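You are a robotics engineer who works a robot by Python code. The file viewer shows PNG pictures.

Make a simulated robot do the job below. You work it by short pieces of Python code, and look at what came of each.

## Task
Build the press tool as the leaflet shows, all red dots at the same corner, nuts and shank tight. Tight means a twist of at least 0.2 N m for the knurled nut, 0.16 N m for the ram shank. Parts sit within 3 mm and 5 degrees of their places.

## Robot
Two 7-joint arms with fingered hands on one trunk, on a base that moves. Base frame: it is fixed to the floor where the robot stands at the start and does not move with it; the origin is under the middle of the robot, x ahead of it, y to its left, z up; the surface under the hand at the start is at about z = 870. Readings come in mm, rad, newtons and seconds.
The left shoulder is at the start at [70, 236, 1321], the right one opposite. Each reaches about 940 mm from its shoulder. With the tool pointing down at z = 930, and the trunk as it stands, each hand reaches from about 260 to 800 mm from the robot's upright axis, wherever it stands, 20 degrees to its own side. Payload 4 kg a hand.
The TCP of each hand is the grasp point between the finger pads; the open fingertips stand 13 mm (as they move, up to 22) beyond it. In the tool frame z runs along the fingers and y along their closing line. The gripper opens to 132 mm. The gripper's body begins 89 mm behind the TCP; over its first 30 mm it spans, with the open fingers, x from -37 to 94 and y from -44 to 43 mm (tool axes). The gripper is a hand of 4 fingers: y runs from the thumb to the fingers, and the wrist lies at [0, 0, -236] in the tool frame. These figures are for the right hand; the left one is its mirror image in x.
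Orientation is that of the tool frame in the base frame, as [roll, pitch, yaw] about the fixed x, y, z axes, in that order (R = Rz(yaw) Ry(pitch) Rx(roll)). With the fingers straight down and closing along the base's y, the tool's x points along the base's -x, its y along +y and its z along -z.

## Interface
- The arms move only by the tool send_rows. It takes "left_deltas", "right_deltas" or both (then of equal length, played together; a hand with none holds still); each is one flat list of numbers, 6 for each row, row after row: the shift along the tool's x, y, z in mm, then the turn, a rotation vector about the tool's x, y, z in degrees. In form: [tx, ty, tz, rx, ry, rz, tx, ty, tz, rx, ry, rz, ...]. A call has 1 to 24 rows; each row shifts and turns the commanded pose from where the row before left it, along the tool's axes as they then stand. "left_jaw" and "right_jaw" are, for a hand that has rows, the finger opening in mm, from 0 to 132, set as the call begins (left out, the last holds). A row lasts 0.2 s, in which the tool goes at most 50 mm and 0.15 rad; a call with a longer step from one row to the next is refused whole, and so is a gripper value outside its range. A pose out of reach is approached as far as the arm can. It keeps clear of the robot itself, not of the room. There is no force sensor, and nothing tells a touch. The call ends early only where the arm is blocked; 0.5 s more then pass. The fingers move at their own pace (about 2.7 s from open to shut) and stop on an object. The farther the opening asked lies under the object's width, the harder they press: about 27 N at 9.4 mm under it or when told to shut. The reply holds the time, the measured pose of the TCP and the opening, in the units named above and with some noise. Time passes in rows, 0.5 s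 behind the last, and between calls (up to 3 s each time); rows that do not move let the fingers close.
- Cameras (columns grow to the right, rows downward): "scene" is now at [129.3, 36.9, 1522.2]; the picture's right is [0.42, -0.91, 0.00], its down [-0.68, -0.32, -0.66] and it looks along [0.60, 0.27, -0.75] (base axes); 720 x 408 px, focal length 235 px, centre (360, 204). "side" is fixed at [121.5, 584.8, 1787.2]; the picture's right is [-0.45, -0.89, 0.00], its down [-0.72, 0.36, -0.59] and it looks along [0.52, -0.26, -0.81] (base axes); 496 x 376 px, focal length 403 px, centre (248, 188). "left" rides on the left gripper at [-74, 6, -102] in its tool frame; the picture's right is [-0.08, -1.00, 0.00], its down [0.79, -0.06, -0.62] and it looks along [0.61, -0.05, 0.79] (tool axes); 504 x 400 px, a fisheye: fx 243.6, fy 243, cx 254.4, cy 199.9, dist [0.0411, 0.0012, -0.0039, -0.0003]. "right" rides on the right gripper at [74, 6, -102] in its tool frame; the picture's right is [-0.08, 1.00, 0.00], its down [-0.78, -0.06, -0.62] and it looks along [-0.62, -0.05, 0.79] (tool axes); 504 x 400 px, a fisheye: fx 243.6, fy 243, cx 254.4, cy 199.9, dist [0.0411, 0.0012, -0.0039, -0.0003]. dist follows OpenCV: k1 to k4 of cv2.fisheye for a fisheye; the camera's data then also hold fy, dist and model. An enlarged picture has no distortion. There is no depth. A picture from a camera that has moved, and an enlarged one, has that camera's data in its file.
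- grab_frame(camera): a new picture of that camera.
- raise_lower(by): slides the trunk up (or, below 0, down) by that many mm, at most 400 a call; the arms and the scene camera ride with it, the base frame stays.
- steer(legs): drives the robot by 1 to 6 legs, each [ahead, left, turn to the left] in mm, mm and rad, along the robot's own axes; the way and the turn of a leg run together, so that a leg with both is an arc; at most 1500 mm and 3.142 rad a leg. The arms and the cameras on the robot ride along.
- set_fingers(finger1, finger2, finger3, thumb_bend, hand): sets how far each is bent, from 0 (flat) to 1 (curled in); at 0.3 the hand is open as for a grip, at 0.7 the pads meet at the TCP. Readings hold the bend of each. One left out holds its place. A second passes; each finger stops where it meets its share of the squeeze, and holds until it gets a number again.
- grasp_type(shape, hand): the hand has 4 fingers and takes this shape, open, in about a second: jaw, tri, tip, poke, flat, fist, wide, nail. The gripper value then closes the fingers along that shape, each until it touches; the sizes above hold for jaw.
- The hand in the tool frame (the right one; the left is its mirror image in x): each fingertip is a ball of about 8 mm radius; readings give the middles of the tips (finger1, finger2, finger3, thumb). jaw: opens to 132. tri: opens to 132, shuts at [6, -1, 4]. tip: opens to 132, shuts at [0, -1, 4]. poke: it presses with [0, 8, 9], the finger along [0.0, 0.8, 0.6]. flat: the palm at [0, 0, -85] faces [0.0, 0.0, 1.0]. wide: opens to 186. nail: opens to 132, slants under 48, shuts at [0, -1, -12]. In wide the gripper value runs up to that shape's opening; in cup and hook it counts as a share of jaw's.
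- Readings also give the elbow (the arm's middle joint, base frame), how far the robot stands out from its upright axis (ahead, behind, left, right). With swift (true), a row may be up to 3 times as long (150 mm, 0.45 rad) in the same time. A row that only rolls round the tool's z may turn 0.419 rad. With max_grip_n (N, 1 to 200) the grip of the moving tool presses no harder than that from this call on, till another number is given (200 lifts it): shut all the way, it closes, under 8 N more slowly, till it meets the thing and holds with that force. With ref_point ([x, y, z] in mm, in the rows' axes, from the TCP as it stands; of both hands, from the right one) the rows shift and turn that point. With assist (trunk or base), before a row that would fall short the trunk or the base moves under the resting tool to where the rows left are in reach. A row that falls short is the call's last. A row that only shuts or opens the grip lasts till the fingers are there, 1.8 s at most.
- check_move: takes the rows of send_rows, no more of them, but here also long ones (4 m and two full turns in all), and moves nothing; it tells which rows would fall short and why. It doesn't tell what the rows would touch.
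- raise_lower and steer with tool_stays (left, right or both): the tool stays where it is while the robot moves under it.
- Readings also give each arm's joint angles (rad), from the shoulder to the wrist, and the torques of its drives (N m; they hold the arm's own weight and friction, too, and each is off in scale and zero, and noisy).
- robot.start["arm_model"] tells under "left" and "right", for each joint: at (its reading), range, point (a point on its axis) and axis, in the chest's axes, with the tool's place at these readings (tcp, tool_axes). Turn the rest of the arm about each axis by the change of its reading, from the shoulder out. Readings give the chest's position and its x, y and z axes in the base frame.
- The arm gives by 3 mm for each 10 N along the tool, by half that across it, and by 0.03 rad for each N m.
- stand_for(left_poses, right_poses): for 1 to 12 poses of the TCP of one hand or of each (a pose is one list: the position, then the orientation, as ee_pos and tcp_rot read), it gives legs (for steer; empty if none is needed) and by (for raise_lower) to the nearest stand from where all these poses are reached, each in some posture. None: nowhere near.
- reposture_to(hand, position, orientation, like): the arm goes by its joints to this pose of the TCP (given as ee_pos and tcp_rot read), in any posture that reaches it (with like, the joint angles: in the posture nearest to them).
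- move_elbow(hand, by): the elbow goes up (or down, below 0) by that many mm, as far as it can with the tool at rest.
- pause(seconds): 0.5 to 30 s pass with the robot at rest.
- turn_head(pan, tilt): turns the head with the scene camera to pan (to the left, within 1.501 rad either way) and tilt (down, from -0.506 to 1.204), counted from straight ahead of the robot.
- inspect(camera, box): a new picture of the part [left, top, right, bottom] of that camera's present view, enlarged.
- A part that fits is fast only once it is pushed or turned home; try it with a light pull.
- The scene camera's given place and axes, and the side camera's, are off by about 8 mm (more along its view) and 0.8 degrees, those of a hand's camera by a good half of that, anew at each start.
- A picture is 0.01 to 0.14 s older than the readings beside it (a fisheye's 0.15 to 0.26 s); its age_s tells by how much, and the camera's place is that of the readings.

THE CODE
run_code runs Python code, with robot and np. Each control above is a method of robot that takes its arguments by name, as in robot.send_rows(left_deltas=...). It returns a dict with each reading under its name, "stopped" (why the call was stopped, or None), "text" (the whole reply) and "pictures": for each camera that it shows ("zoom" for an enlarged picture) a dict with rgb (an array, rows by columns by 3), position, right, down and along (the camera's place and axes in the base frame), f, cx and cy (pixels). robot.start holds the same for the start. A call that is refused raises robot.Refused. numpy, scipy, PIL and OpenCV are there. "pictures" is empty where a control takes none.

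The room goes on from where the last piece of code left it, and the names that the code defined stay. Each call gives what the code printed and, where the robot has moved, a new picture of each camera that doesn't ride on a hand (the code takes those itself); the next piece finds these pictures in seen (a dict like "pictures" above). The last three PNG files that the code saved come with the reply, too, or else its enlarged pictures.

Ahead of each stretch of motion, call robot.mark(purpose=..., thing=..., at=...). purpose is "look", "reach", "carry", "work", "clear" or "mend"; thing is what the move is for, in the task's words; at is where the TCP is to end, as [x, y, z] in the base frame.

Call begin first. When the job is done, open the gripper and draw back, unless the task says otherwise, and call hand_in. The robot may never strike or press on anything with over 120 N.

Request:
begin()

```text
The code runs in /workdir/runs/start0.
time_s: 0.0
left_ee_pos: [319.2, 460.1, 1165.7]
left_tcp_rot: [3.141, -0.001, -3.141]
left_gripper_width: 131.7
left_shape: jaw
left_bend: [0.3, 0.3, 0.3, 0.3]
left_fingertips: [[-22.5, 73.6, 5.0], [-0.3, 74.0, 5.2], [23.0, 74.0, 5.0], [0.3, -75.6, 3.9]]
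left_joint angles: [0.307, 2.286, -0.264, 2.272, -1.175, 0.576, -2.531]
left_joint torques: [4.29, 11.27, 3.97, -3.8, -0.06, -0.04, 0.0]
left_elbow: [34.1, 503.1, 1543.3]
right_ee_pos: [528.9, 19.7, 1092.6]
right_tcp_rot: [-3.139, -0.003, -3.141]
right_gripper_width: 131.9
right_shape: jaw
right_bend: [0.3, 0.3, 0.3, 0.3]
right_fingertips: [[22.9, 74.0, 4.4], [0.4, 74.5, 4.8], [-23.0, 74.0, 4.7], [0.6, -74.3, 3.9]]
right_joint angles: [1.998, 0.079, -1.915, 1.508, -1.292, 0.443, 1.417]
right_joint torques: [24.27, 1.17, 7.25, 0.05, -0.09, 0.19, 0.26]
right_elbow: [394.0, -229.5, 1454.7]
trunk travel left (down, up): [-800.0, 140.0]
robot x, y, heading: [0.5, 0.0, 0.0]
stands out: [575.0, 288.0, 587.0, 305.0]
chest position: [1.4, 1.1, 1322.1]
chest axes: [[1.0, 0.0, -0.0013], [0.0, 1.0, -0.0009], [0.0013, 0.0009, 1.0]]
head pan, tilt: [0.431, 0.852]
at 0 s; pictures: scene, side
```

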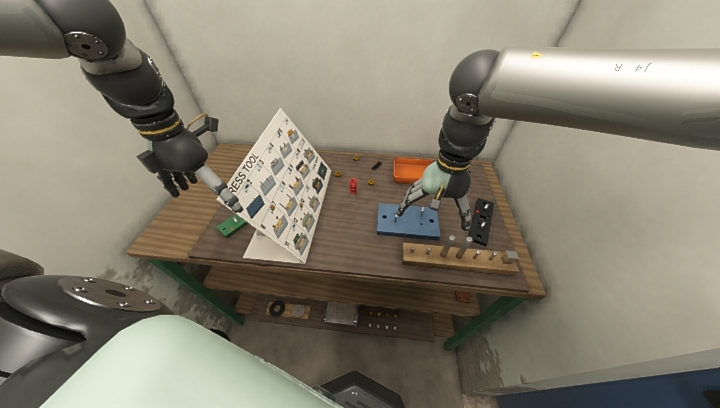

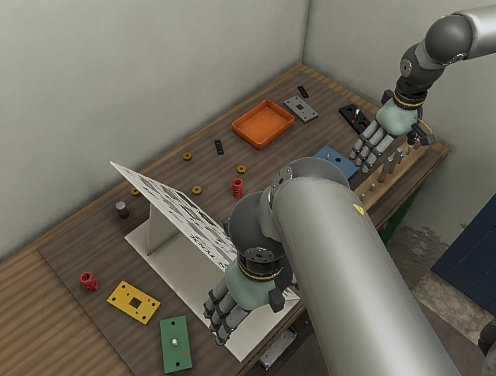

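```python
from PIL import Image
import cv2
def save(p,name,scale=1):
    im=Image.fromarray(p['rgb'])
    if scale!=1: im=im.resize((int(im.width*scale),int(im.height*scale)),Image.LANCZOS)
    im.save(name)
r=robot.inspect(camera='scene',box=[215,100,335,270])
print(r['text']); print({k:v for k,v in r['pictures']['zoom'].items() if k!='rgb'}, r['pictures']['zoom']['rgb'].shape)
save(r['pictures']['zoom'],'a.png')
r=robot.grab_frame(camera='right'); save(r['pictures']['right'],'b.png',2)
r=robot.grab_frame(camera='left'); save(r['pictures']['left'],'c.png',2)
print(robot.start.keys())
print(robot.start['arm_model'])
```

```text
2.40 times; it has an f, cx and cy of its own
{'position': array([ 129.3,   36.9, 1522.2]), 'right': array([ 4.183e-01, -9.083e-01,  2.000e-04]), 'down': array([-0.6847, -0.3155, -0.657 ]), 'along': array([ 0.5968,  0.2746, -0.7539]), 'f': 564.4, 'cx': 564.0, 'cy': 249.6, 'age_s': 0.016} (408, 720, 3)
dict_keys(['stopped', 'text', 'time_s', 'left_ee_pos', 'left_tcp_rot', 'left_gripper_width', 'left_shape', 'left_bend', 'left_fingertips', 'left_joint angles', 'left_joint torques', 'left_elbow', 'right_ee_pos', 'right_tcp_rot', 'right_gripper_width', 'right_shape', 'right_bend', 'right_fingertips', 'right_joint angles', 'right_joint torques', 'right_elbow', 'trunk travel left (down, up)', 'robot x, y, heading', 'stands out', 'chest position', 'chest axes', 'head pan, tilt', 'pictures', 'arm_model'])
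{'left': {'at': [0.3077, 2.28551, -0.2632, 2.27259, -1.17513, 0.57613, -2.53038], 'range': [[-1.15192, 2.96706], [-0.40143, 2.56563], [-2.56563, 2.56563], [0.03491, 2.51327], [-1.46608, 1.46608], [-2.00713, 2.00713], [-3.00197, 3.00197]], 'point': [[68.2, 161.1, -0.7], [68.2, 234.4, -0.7], [47.4, 313.0, 64.5], [29.7, 501.9, 219.8], [290.4, 423.3, 146.7], [315.1, 458.4, 81.0], [315.2, 458.5, 26.0]], 'axis': [[0.0, -1.0, -0.0009], [0.9526, -0.0003, 0.3041], [0.1993, -0.7547, -0.625], [-0.026, 0.6335, -0.7733], [-0.4802, -0.6863, -0.5462], [-0.819, 0.5738, -0.0009], [-0.0017, -0.0008, 1.0]], 'slides': [False, False, False, False, False, False, False], 'tcp': [315.5, 458.6, -155.4], 'tool_axes': [[-1.0, 0.0, -0.0017], [0.0, 1.0, 0.0008], [0.0017, 0.0008, -1.0]]}, 'right': {'at': [1.9977, 0.07819, -1.91498, 1.50727, -1.29067, 0.44366, 1.41791], 'range': [[-1.15192, 2.96706], [-0.40143, 2.56563], [-2.56563, 2.56563], [0.03491, 2.51327], [-1.46608, 1.46608], [-2.00713, 2.00713], [-3.00197, 3.00197]], 'point': [[68.2, -163.4, -1.0], [68.2, -236.7, -1.1], [162.7, -244.8, 42.1], [389.8, -234.5, 134.0], [491.8, 22.3, 77.8], [525.2, 17.2, 7.0], [525.3, 17.2, -48.0]], 'axis': [[0.0, -1.0, -0.0009], [0.4152, 0.0008, -0.9097], [0.9069, -0.0786, 0.4139], [-0.3669, 0.3357, 0.8676], [0.892, -0.138, 0.4306], [0.1525, 0.9883, 0.0007], [0.0016, 0.0005, -1.0]], 'slides': [False, False, False, False, False, False, False], 'tcp': [525.6, 17.3, -229.3], 'tool_axes': [[-1.0, 0.0003, -0.0016], [0.0003, 1.0, 0.0005], [0.0016, 0.0005, -1.0]]}}
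at 0 s; pictures: a.png, b.png, c.png
```

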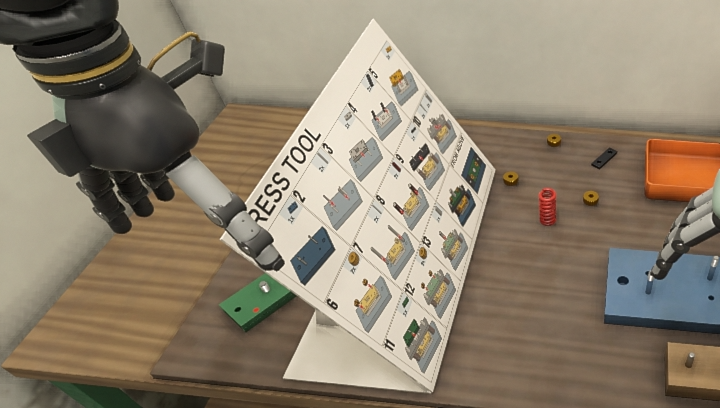

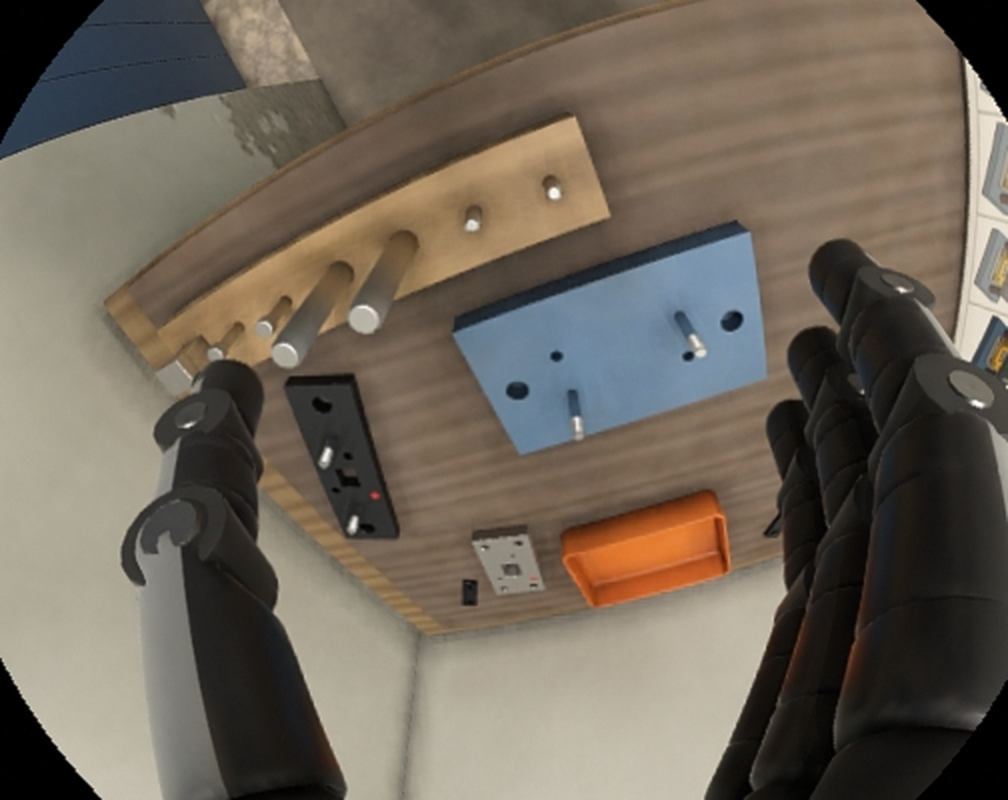

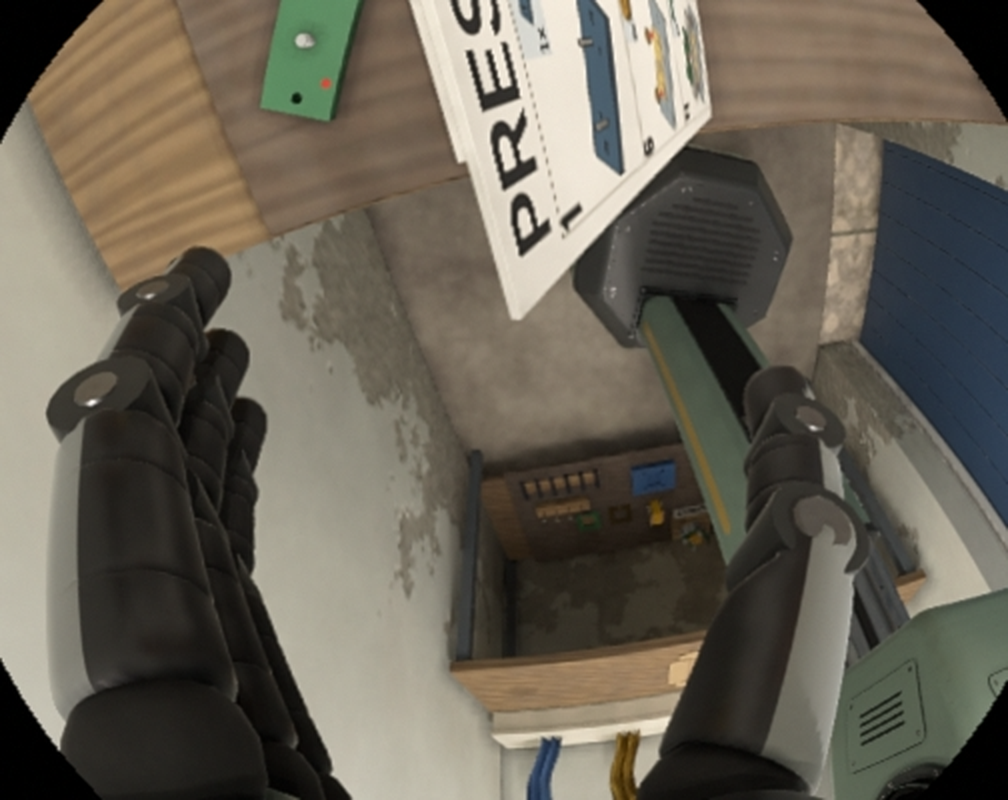

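```python
def ray(p,u,v):
    if p.get('model') and 'fish' in str(p.get('model')):
        K=np.array([[p['f'],0,p['cx']],[0,p.get('fy',p['f']),p['cy']],[0,0,1]])
        xy=cv2.fisheye.undistortPoints(np.array([[[u,v]]],float),K,np.array(p['dist'],float))[0,0]
    else:
        xy=[(u-p['cx'])/p['f'],(v-p['cy'])/p['f']]
    d=xy[0]*np.array(p['right'])+xy[1]*np.array(p['down'])+np.array(p['along'])
    return d/np.linalg.norm(d)
def onz(p,u,v,z):
    d=ray(p,u,v); o=np.array(p['position']); return o+d*(z-o[2])/d[2]
def proj(p,P):
    P=np.atleast_2d(np.array(P,float))-np.array(p['position'])
    c=np.stack([P@np.array(p['right']),P@np.array(p['down']),P@np.array(p['along'])],-1)
    if p.get('model') and 'fish' in str(p.get('model')):
        r=np.hypot(c[:,0],c[:,1]); th=np.arctan2(r,c[:,2]); k=p['dist']
        td=th*(1+k[0]*th**2+k[1]*th**4+k[2]*th**6+k[3]*th**8)
        s=td/np.maximum(r,1e-9)
        return np.stack([p['f']*c[:,0]*s+p['cx'],p.get('fy',p['f'])*c[:,1]*s+p['cy']],-1)
    return np.stack([p['f']*c[:,0]/c[:,2]+p['cx'],p['f']*c[:,1]/c[:,2]+p['cy']],-1)
def zoom(cam,box):
    r=robot.inspect(camera=cam,box=[int(b) for b in box]); return r['pictures']['zoom']
Z=[]
for b in [[215,100,335,168],[215,135,335,203],[215,170,335,238],[215,200,335,268]]:
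    Z.append(zoom('scene',b))
print({k:v for k,v in Z[0].items() if k!='rgb'})
# mosaic
sc=robot.start['pictures']['scene']
H=170*6;W=720
mos=np.zeros((H,W,3),np.uint8)
for z in Z:
    top=int(round((sc['cy']*z['f']/sc['f']-z['cy'])-100*6))
    print(top)
    mos[top:top+408]=z['rgb'][:min(408,H-top)]
Image.fromarray(mos).resize((1080,1530),Image.LANCZOS).save('a.png')
print({k:v for k,v in r['pictures']['left'].items() if k!='rgb'})
```

```text
{'position': array([ 129.3,   36.9, 1522.2]), 'right': array([ 4.183e-01, -9.083e-01,  2.000e-04]), 'down': array([-0.6847, -0.3155, -0.657 ]), 'along': array([ 0.5968,  0.2746, -0.7539]), 'f': 1411.0, 'cx': 870.0, 'cy': 624.0, 'age_s': 0.016}
0
210
420
600
{'position': array([ 392.1,  468. , 1265.9]), 'right': array([ 7.76e-02, -9.97e-01,  3.00e-04]), 'down': array([-0.7833, -0.0608,  0.6186]), 'along': array([-0.6167, -0.0482, -0.7857]), 'f': 243.6, 'cx': 254.4, 'cy': 199.9, 'fy': 243.0, 'dist': array([ 0.0411,  0.0012, -0.0039, -0.0003]), 'model': 'fisheye', 'age_s': 0.237}
at 0 s; pictures: a.png
```

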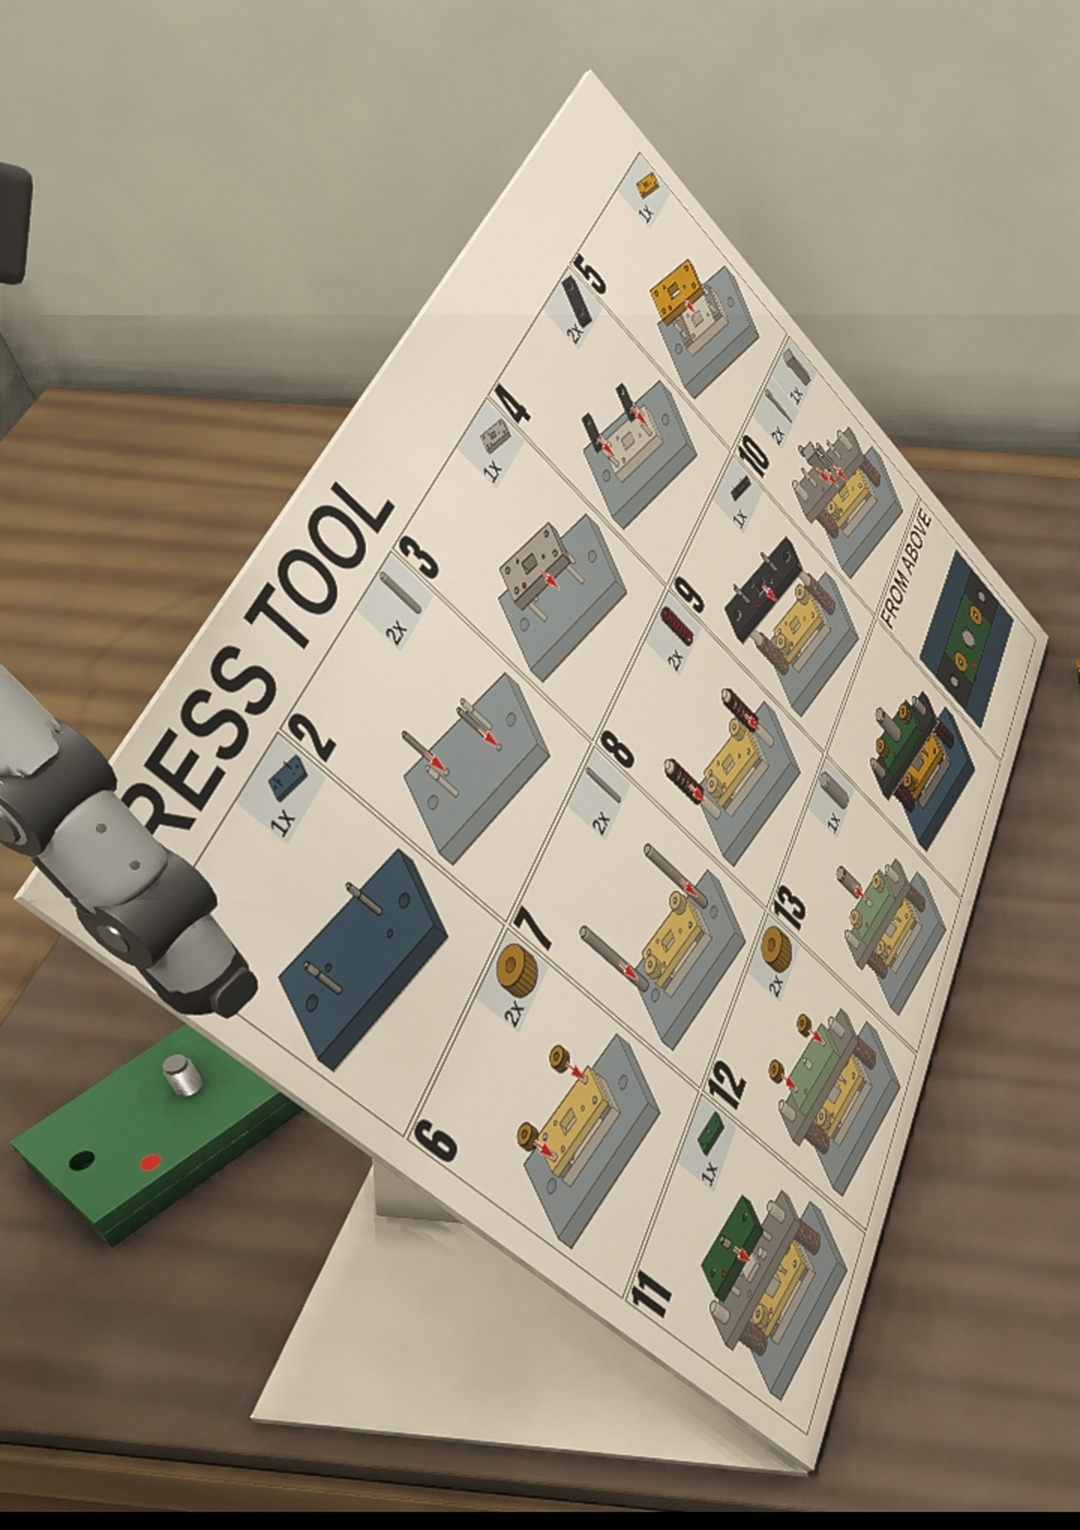

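```python
src=np.float32([[15,895],[590,70],[1048,637],[812,1472]])/1.5
Wd,Hd=2400,1700
Hm=cv2.getPerspectiveTransform(src,np.float32([[0,0],[Wd,0],[Wd,Hd],[0,Hd]]))
rect=cv2.warpPerspective(mos,Hm,(Wd,Hd),flags=cv2.INTER_CUBIC)
Image.fromarray(rect[200:750,:]).resize((1920,440),Image.LANCZOS).save('a.png')
Image.fromarray(rect[650:1250,:]).resize((1920,480),Image.LANCZOS).save('b.png')
Image.fromarray(rect[1100:,:]).resize((1920,480),Image.LANCZOS).save('c.png')
```

```text
at 0 s; pictures: a.png, b.png, c.png
```

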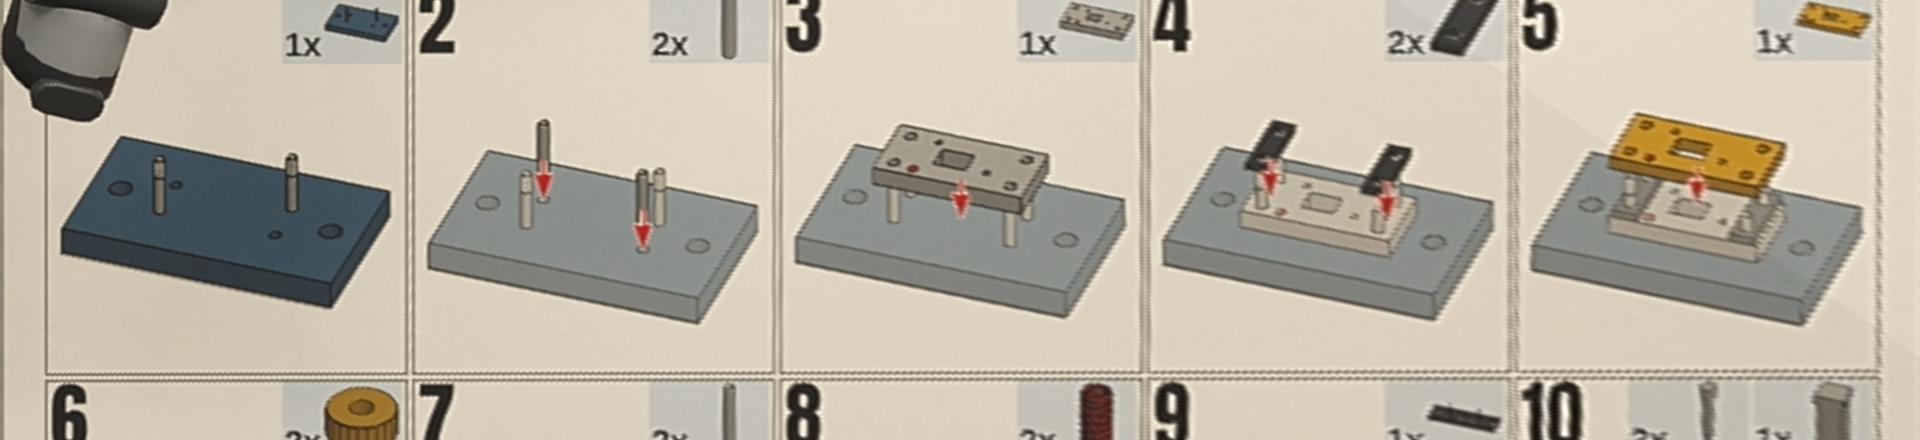

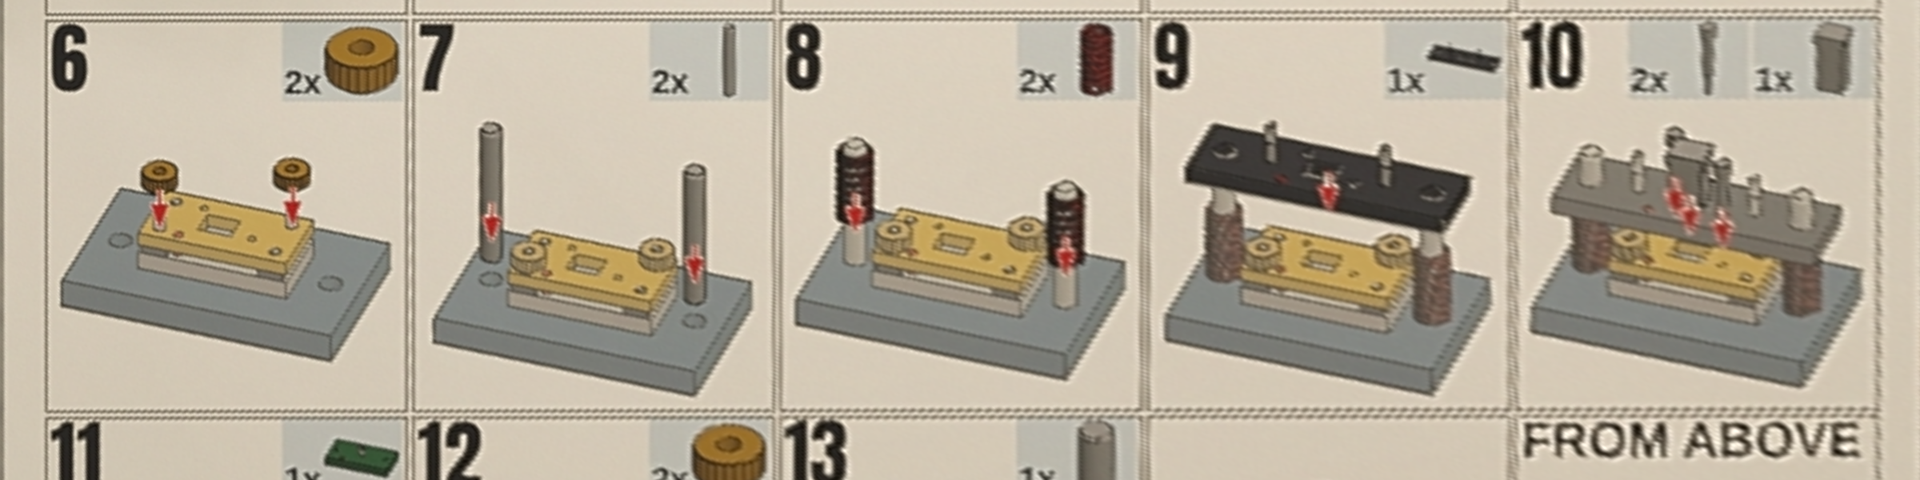

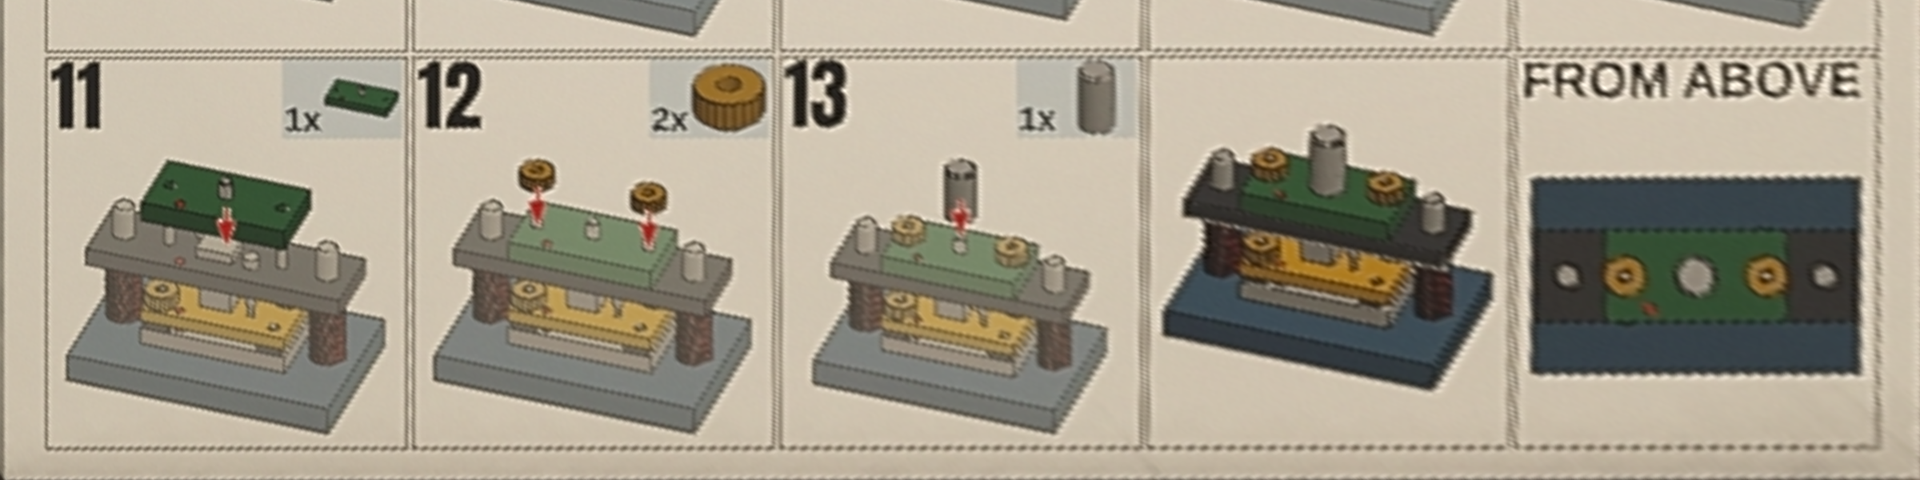

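```python
def mosaic(cam,box,name=None,k=6):
    # mosaic of 6x enlargements, returned as a pinhole picture
    base=robot.grab_frame(camera=cam)['pictures'][cam]
    h,w=base['rgb'].shape[:2]; bw,bh=w//k,h//k
    x0,y0,x1,y1=box
    out=None
    xs=list(range(x0,max(x1-bw,x0)+1,bw-4)); ys=list(range(y0,max(y1-bh,y0)+1,bh-4))
    if xs[-1]+bw<x1: xs.append(x1-bw)
    if ys[-1]+bh<y1: ys.append(y1-bh)
    F=base['f']*k
    P=dict(base); P['f']=F; P['cx']=(base['cx']-x0)*k; P['cy']=(base['cy']-y0)*k
    out=np.zeros(((y1-y0)*k,(x1-x0)*k,3),np.uint8)
    for y in ys:
        for x in xs:
            z=zoom(cam,[x,y,x+bw,y+bh])
            s=F/z['f']
            M=np.float32([[s,0,P['cx']-s*z['cx']],[0,s,P['cy']-s*z['cy']]])
            wv=cv2.warpAffine(z['rgb'],M,(out.shape[1],out.shape[0]),flags=cv2.INTER_CUBIC)
            m=cv2.warpAffine(np.ones(z['rgb'].shape[:2],np.uint8),M,(out.shape[1],out.shape[0]),flags=cv2.INTER_NEAREST)
            m=cv2.erode(m,np.ones((3,3),np.uint8))>0
            out[m]=wv[m]
    P['rgb']=out
    if name: Image.fromarray(out).save(name)
    return P
S1=mosaic('scene',[325,140,535,285],'a.png')
D1=mosaic('side',[220,70,450,230],'b.png')
D2=mosaic('side',[60,130,260,376],'c.png')
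```

```text
at 0 s; pictures: a.png, b.png, c.png
```

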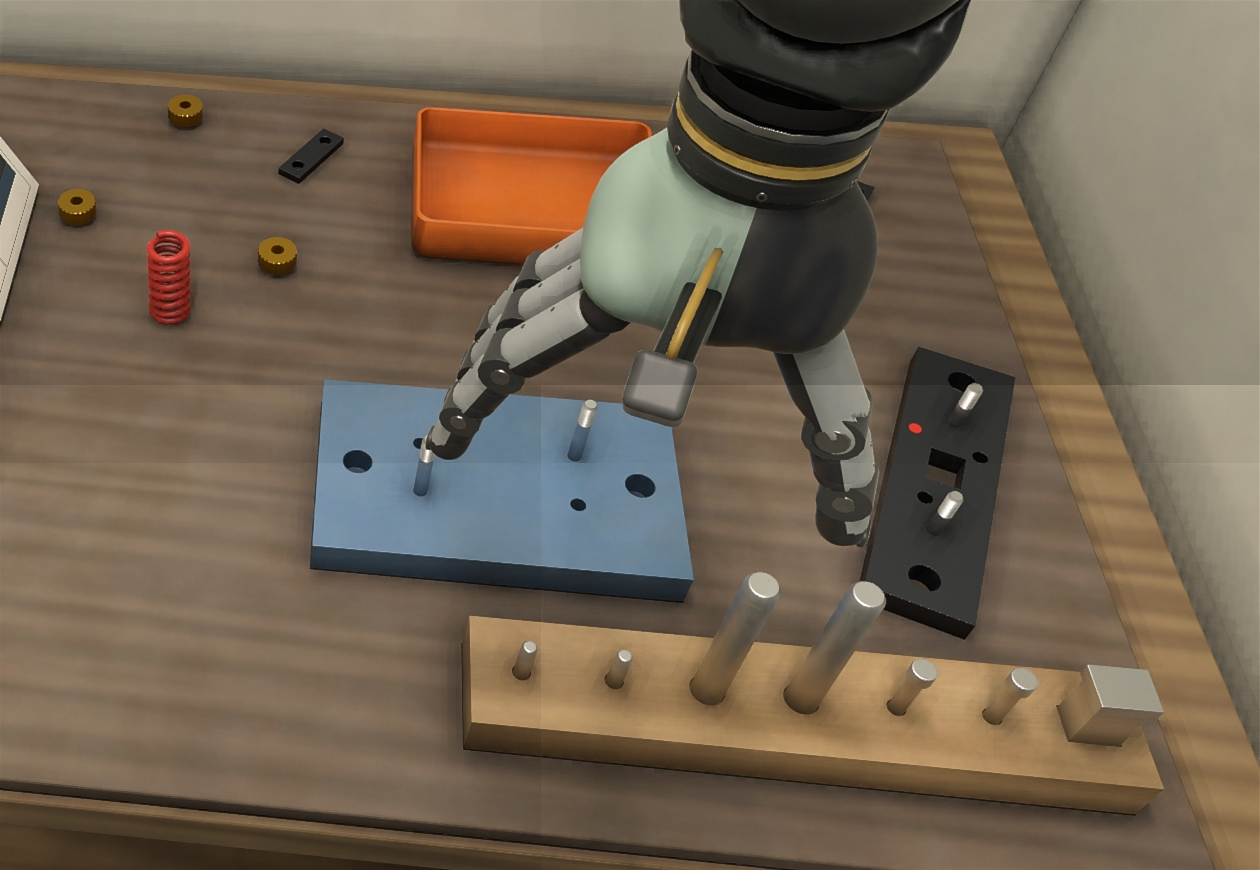

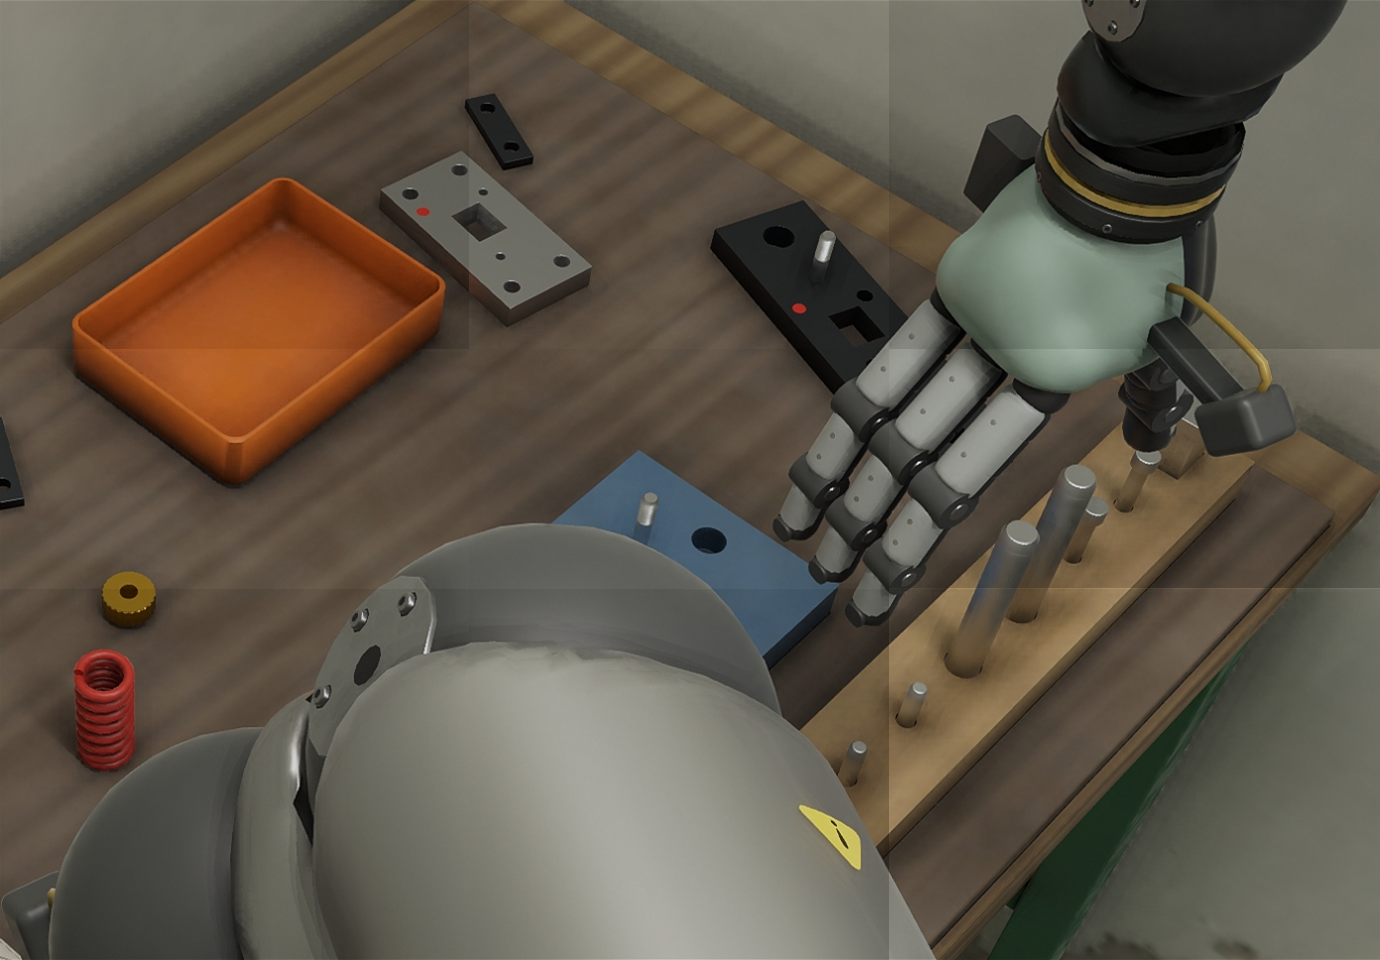

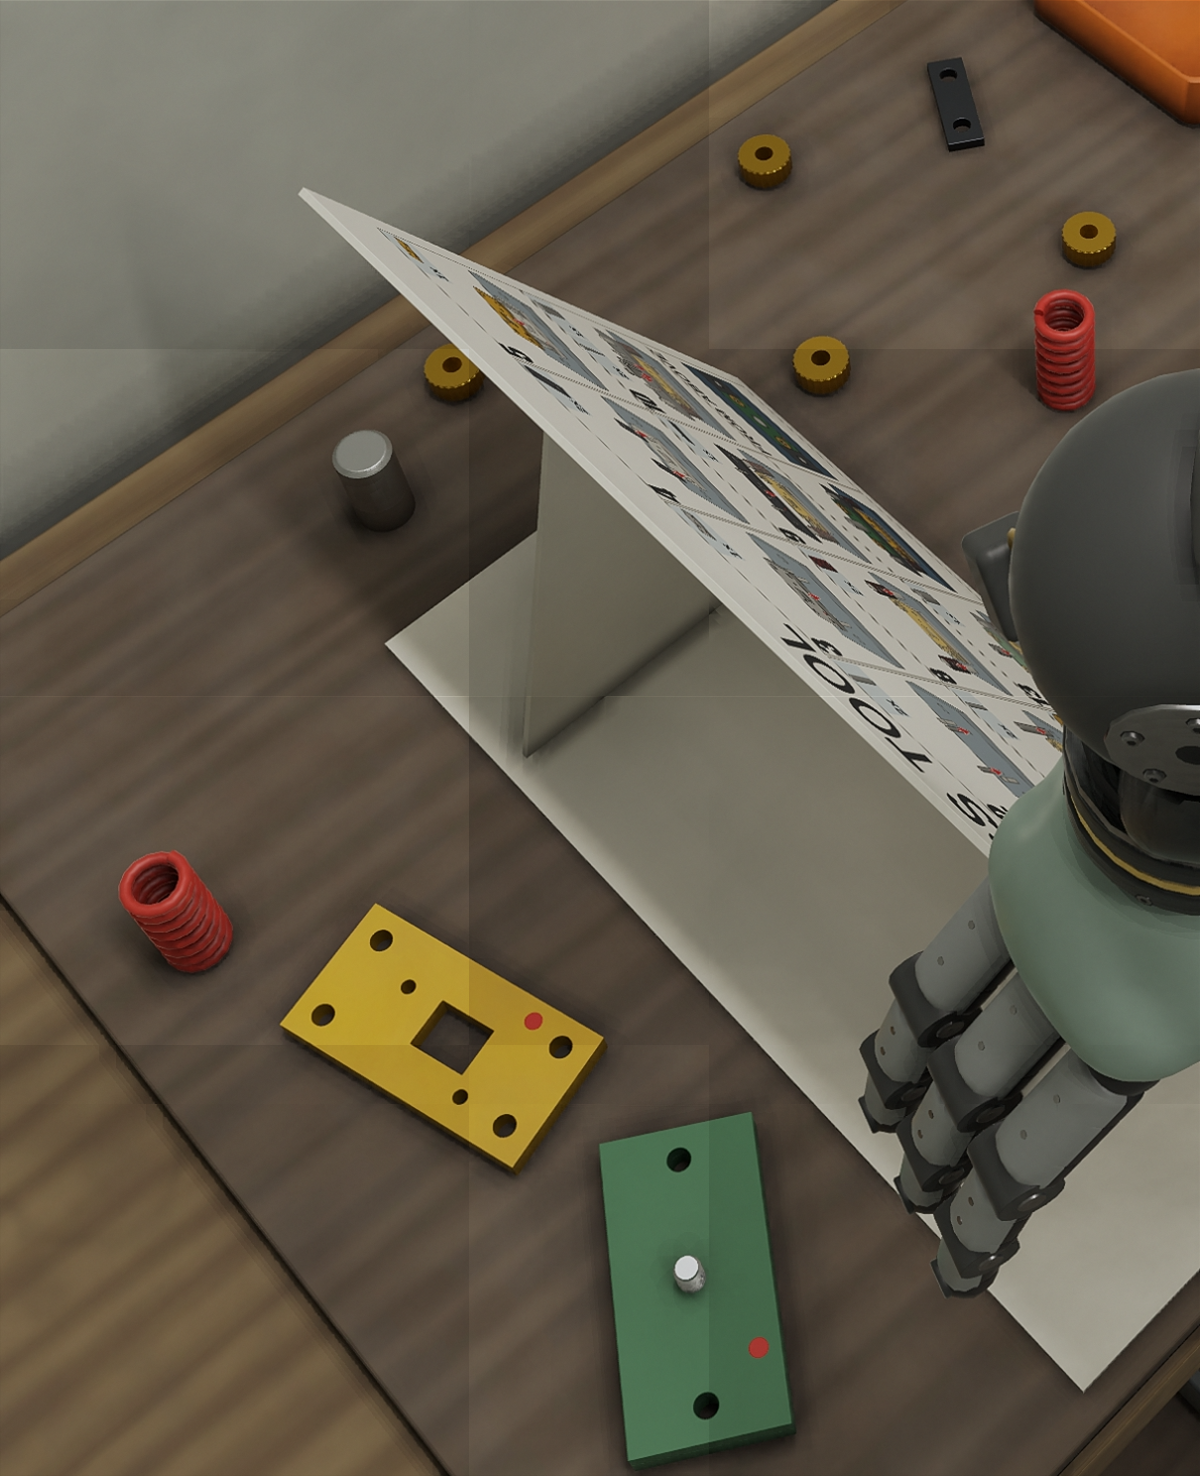

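```python
def tri(obs):
    A=np.zeros((3,3));b=np.zeros(3);L=[]
    for p,u,v in obs:
        d=ray(p,u,v);o=np.array(p['position']);M=np.eye(3)-np.outer(d,d);A+=M;b+=M@o;L.append((M,o))
    X=np.linalg.solve(A,b)
    return X,[round(float(np.linalg.norm(M@(X-o))),2) for M,o in L]
np.set_printoptions(precision=2,suppress=True,linewidth=160)
pts={'N1':[(S1,185,105),(D2,764,153)],'N2':[(S1,76,201),(D2,821,358)],'N3':[(S1,277,250),(D2,1088,232)],
'spring1':[(S1,168,243),(D2,1064,311)],'strip1a':[(S1,324,140),(D2,948,74)],'strip1b':[(S1,297,165),(D2,961,124)],
'studR':[(S1,589,405),(D1,650,497)],'holeR':[(S1,640,486),(D1,708,540)],'d1':[(S1,529,646),(D1,858,747)],'d2':[(S1,624,655),(D1,919,688)],
'p1':[(S1,763,585),(D1,1022,533)],'p2':[(S1,869,596),(D1,1078,477)],'pu1':[(S1,924,668),(D1,1094,508)],'pu2':[(S1,1024,680),(D1,1147,458)],
'blk dot':[(S1,915,428),(D1,799,308)],'blk hole':[(S1,961,381),(D1,779,236)],'blk stud':[(S1,975,388),(D1,827,236)],'bluecorner':[(S1,692,578),(D1,837,585)]}
for k,v in pts.items(): print(k,*tri(v))
R0=robot.grab_frame(camera='right')['pictures']['right']
for k,(u,v) in {'d1':(554,193),'d2':(471,225),'p1':(365,319),'p2':(286,353),'holeR':(517,390),'studR':(577,434)}.items():
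    print(k,*tri(pts[k][:1]+[(R0,u/2,v/2)]))
```

```text
N1 [883.63 399.47 882.69] [7.91, 7.91]
N2 [756.56 421.51 883.41] [7.69, 7.69]
N3 [770.3  278.94 881.44] [6.93, 6.93]
spring1 [700.53 324.14 929.29] [6.71, 6.71]
strip1a [897.94 295.42 874.68] [7.63, 7.63]
strip1b [865.27 302.98 873.7 ] [7.64, 7.64]
studR [675.7   55.41 933.55] [5.84, 5.84]
holeR [671.74  15.51 886.08] [5.39, 5.39]
d1 [524.45  43.18 918.01] [5.09, 5.09]
d2 [538.86  -0.44 917.79] [4.87, 4.87]
p1 [553.73 -44.46 986.38] [4.17, 4.17]
p2 [570.33 -89.45 982.98] [4.11, 4.11]
pu1 [ 584.08 -131.62  926.84] [3.44, 3.44]
pu2 [ 598.9  -176.35  924.49] [3.35, 3.35]
blk dot [ 789.23 -122.9   877.12] [4.75, 4.75]
blk hole [ 837.56 -143.51  879.08] [4.75, 4.75]
blk stud [ 804.41 -143.57  907.02] [4.48, 4.48]
bluecorner [621.56 -24.16 886.04] [4.75, 4.75]
d1 [526.23  45.21 906.34] [0.79, 0.79]
d2 [542.99  -2.5  903.93] [2.57, 2.57]
p1 [552.74 -47.41 989.56] [6.82, 6.82]
p2 [ 556.47  -86.66 1004.87] [7.54, 7.54]
holeR [835.85   8.3  683.57] [2.48, 2.48]
studR [704.51  58.2  906.96] [8.91, 8.91]
at 0 s; pictures: none, as the robot has not moved
```

```python
import time
for i in range(4):
    r=robot.grab_frame(camera='right'); p=r['pictures']['right']
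    print(p['position'],np.round(p['along']*1000,1),np.round(p['right']*1000,1),p['age_s'])
print(r.keys()); print(r['text'])
t=time.time()
z=zoom('right',[200,80,400,240]); print(time.time()-t,{k:v for k,v in z.items() if k!='rgb'},z['rgb'].shape); save(z,'a.png',2)
z=zoom('right',[110,50,320,210]); print({k:v for k,v in z.items() if k!='rgb'},z['rgb'].shape); save(z,'b.png',2)
z=zoom('right',[235,70,319,137]); print({k:v for k,v in z.items() if k!='rgb'},z['rgb'].shape); save(z,'c.png',2)
```

```text
[ 454.3   25.2 1194.2] [ 613.4  -48.4 -788.3] [ 77.7 997.   -0.8] 0.242
[ 454.3   25.2 1194.2] [ 613.4  -48.4 -788.3] [ 77.7 997.   -0.8] 0.242
[ 454.3   25.2 1194.2] [ 613.4  -48.4 -788.3] [ 77.7 997.   -0.8] 0.242
[ 454.3   25.2 1194.2] [ 613.4  -48.4 -788.3] [ 77.7 997.   -0.8] 0.242
dict_keys(['stopped', 'text', 'taken', 'pictures'])
taken
0.8765654563903809 {'position': array([ 454.3,   25.2, 1194.2]), 'right': array([ 0.08,  1.  , -0.  ]), 'down': array([ 0.79, -0.06,  0.62]), 'along': array([ 0.61, -0.05, -0.79]), 'f': 517.6, 'cx': 126.3, 'cy': 359.4, 'age_s': 0.242} (504, 504, 3)
{'position': array([ 454.3,   25.2, 1194.2]), 'right': array([ 0.08,  1.  , -0.  ]), 'down': array([ 0.79, -0.06,  0.62]), 'along': array([ 0.61, -0.05, -0.79]), 'f': 469.8, 'cx': 357.5, 'cy': 427.1, 'age_s': 0.242} (504, 504, 3)
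{'position': array([ 454.3,   25.2, 1194.2]), 'right': array([ 0.08,  1.  , -0.  ]), 'down': array([ 0.79, -0.06,  0.62]), 'along': array([ 0.61, -0.05, -0.79]), 'f': 1314.1, 'cx': 114.3, 'cy': 818.4, 'age_s': 0.242} (504, 504, 3)
at 0 s; pictures: a.png, b.png, c.png
```

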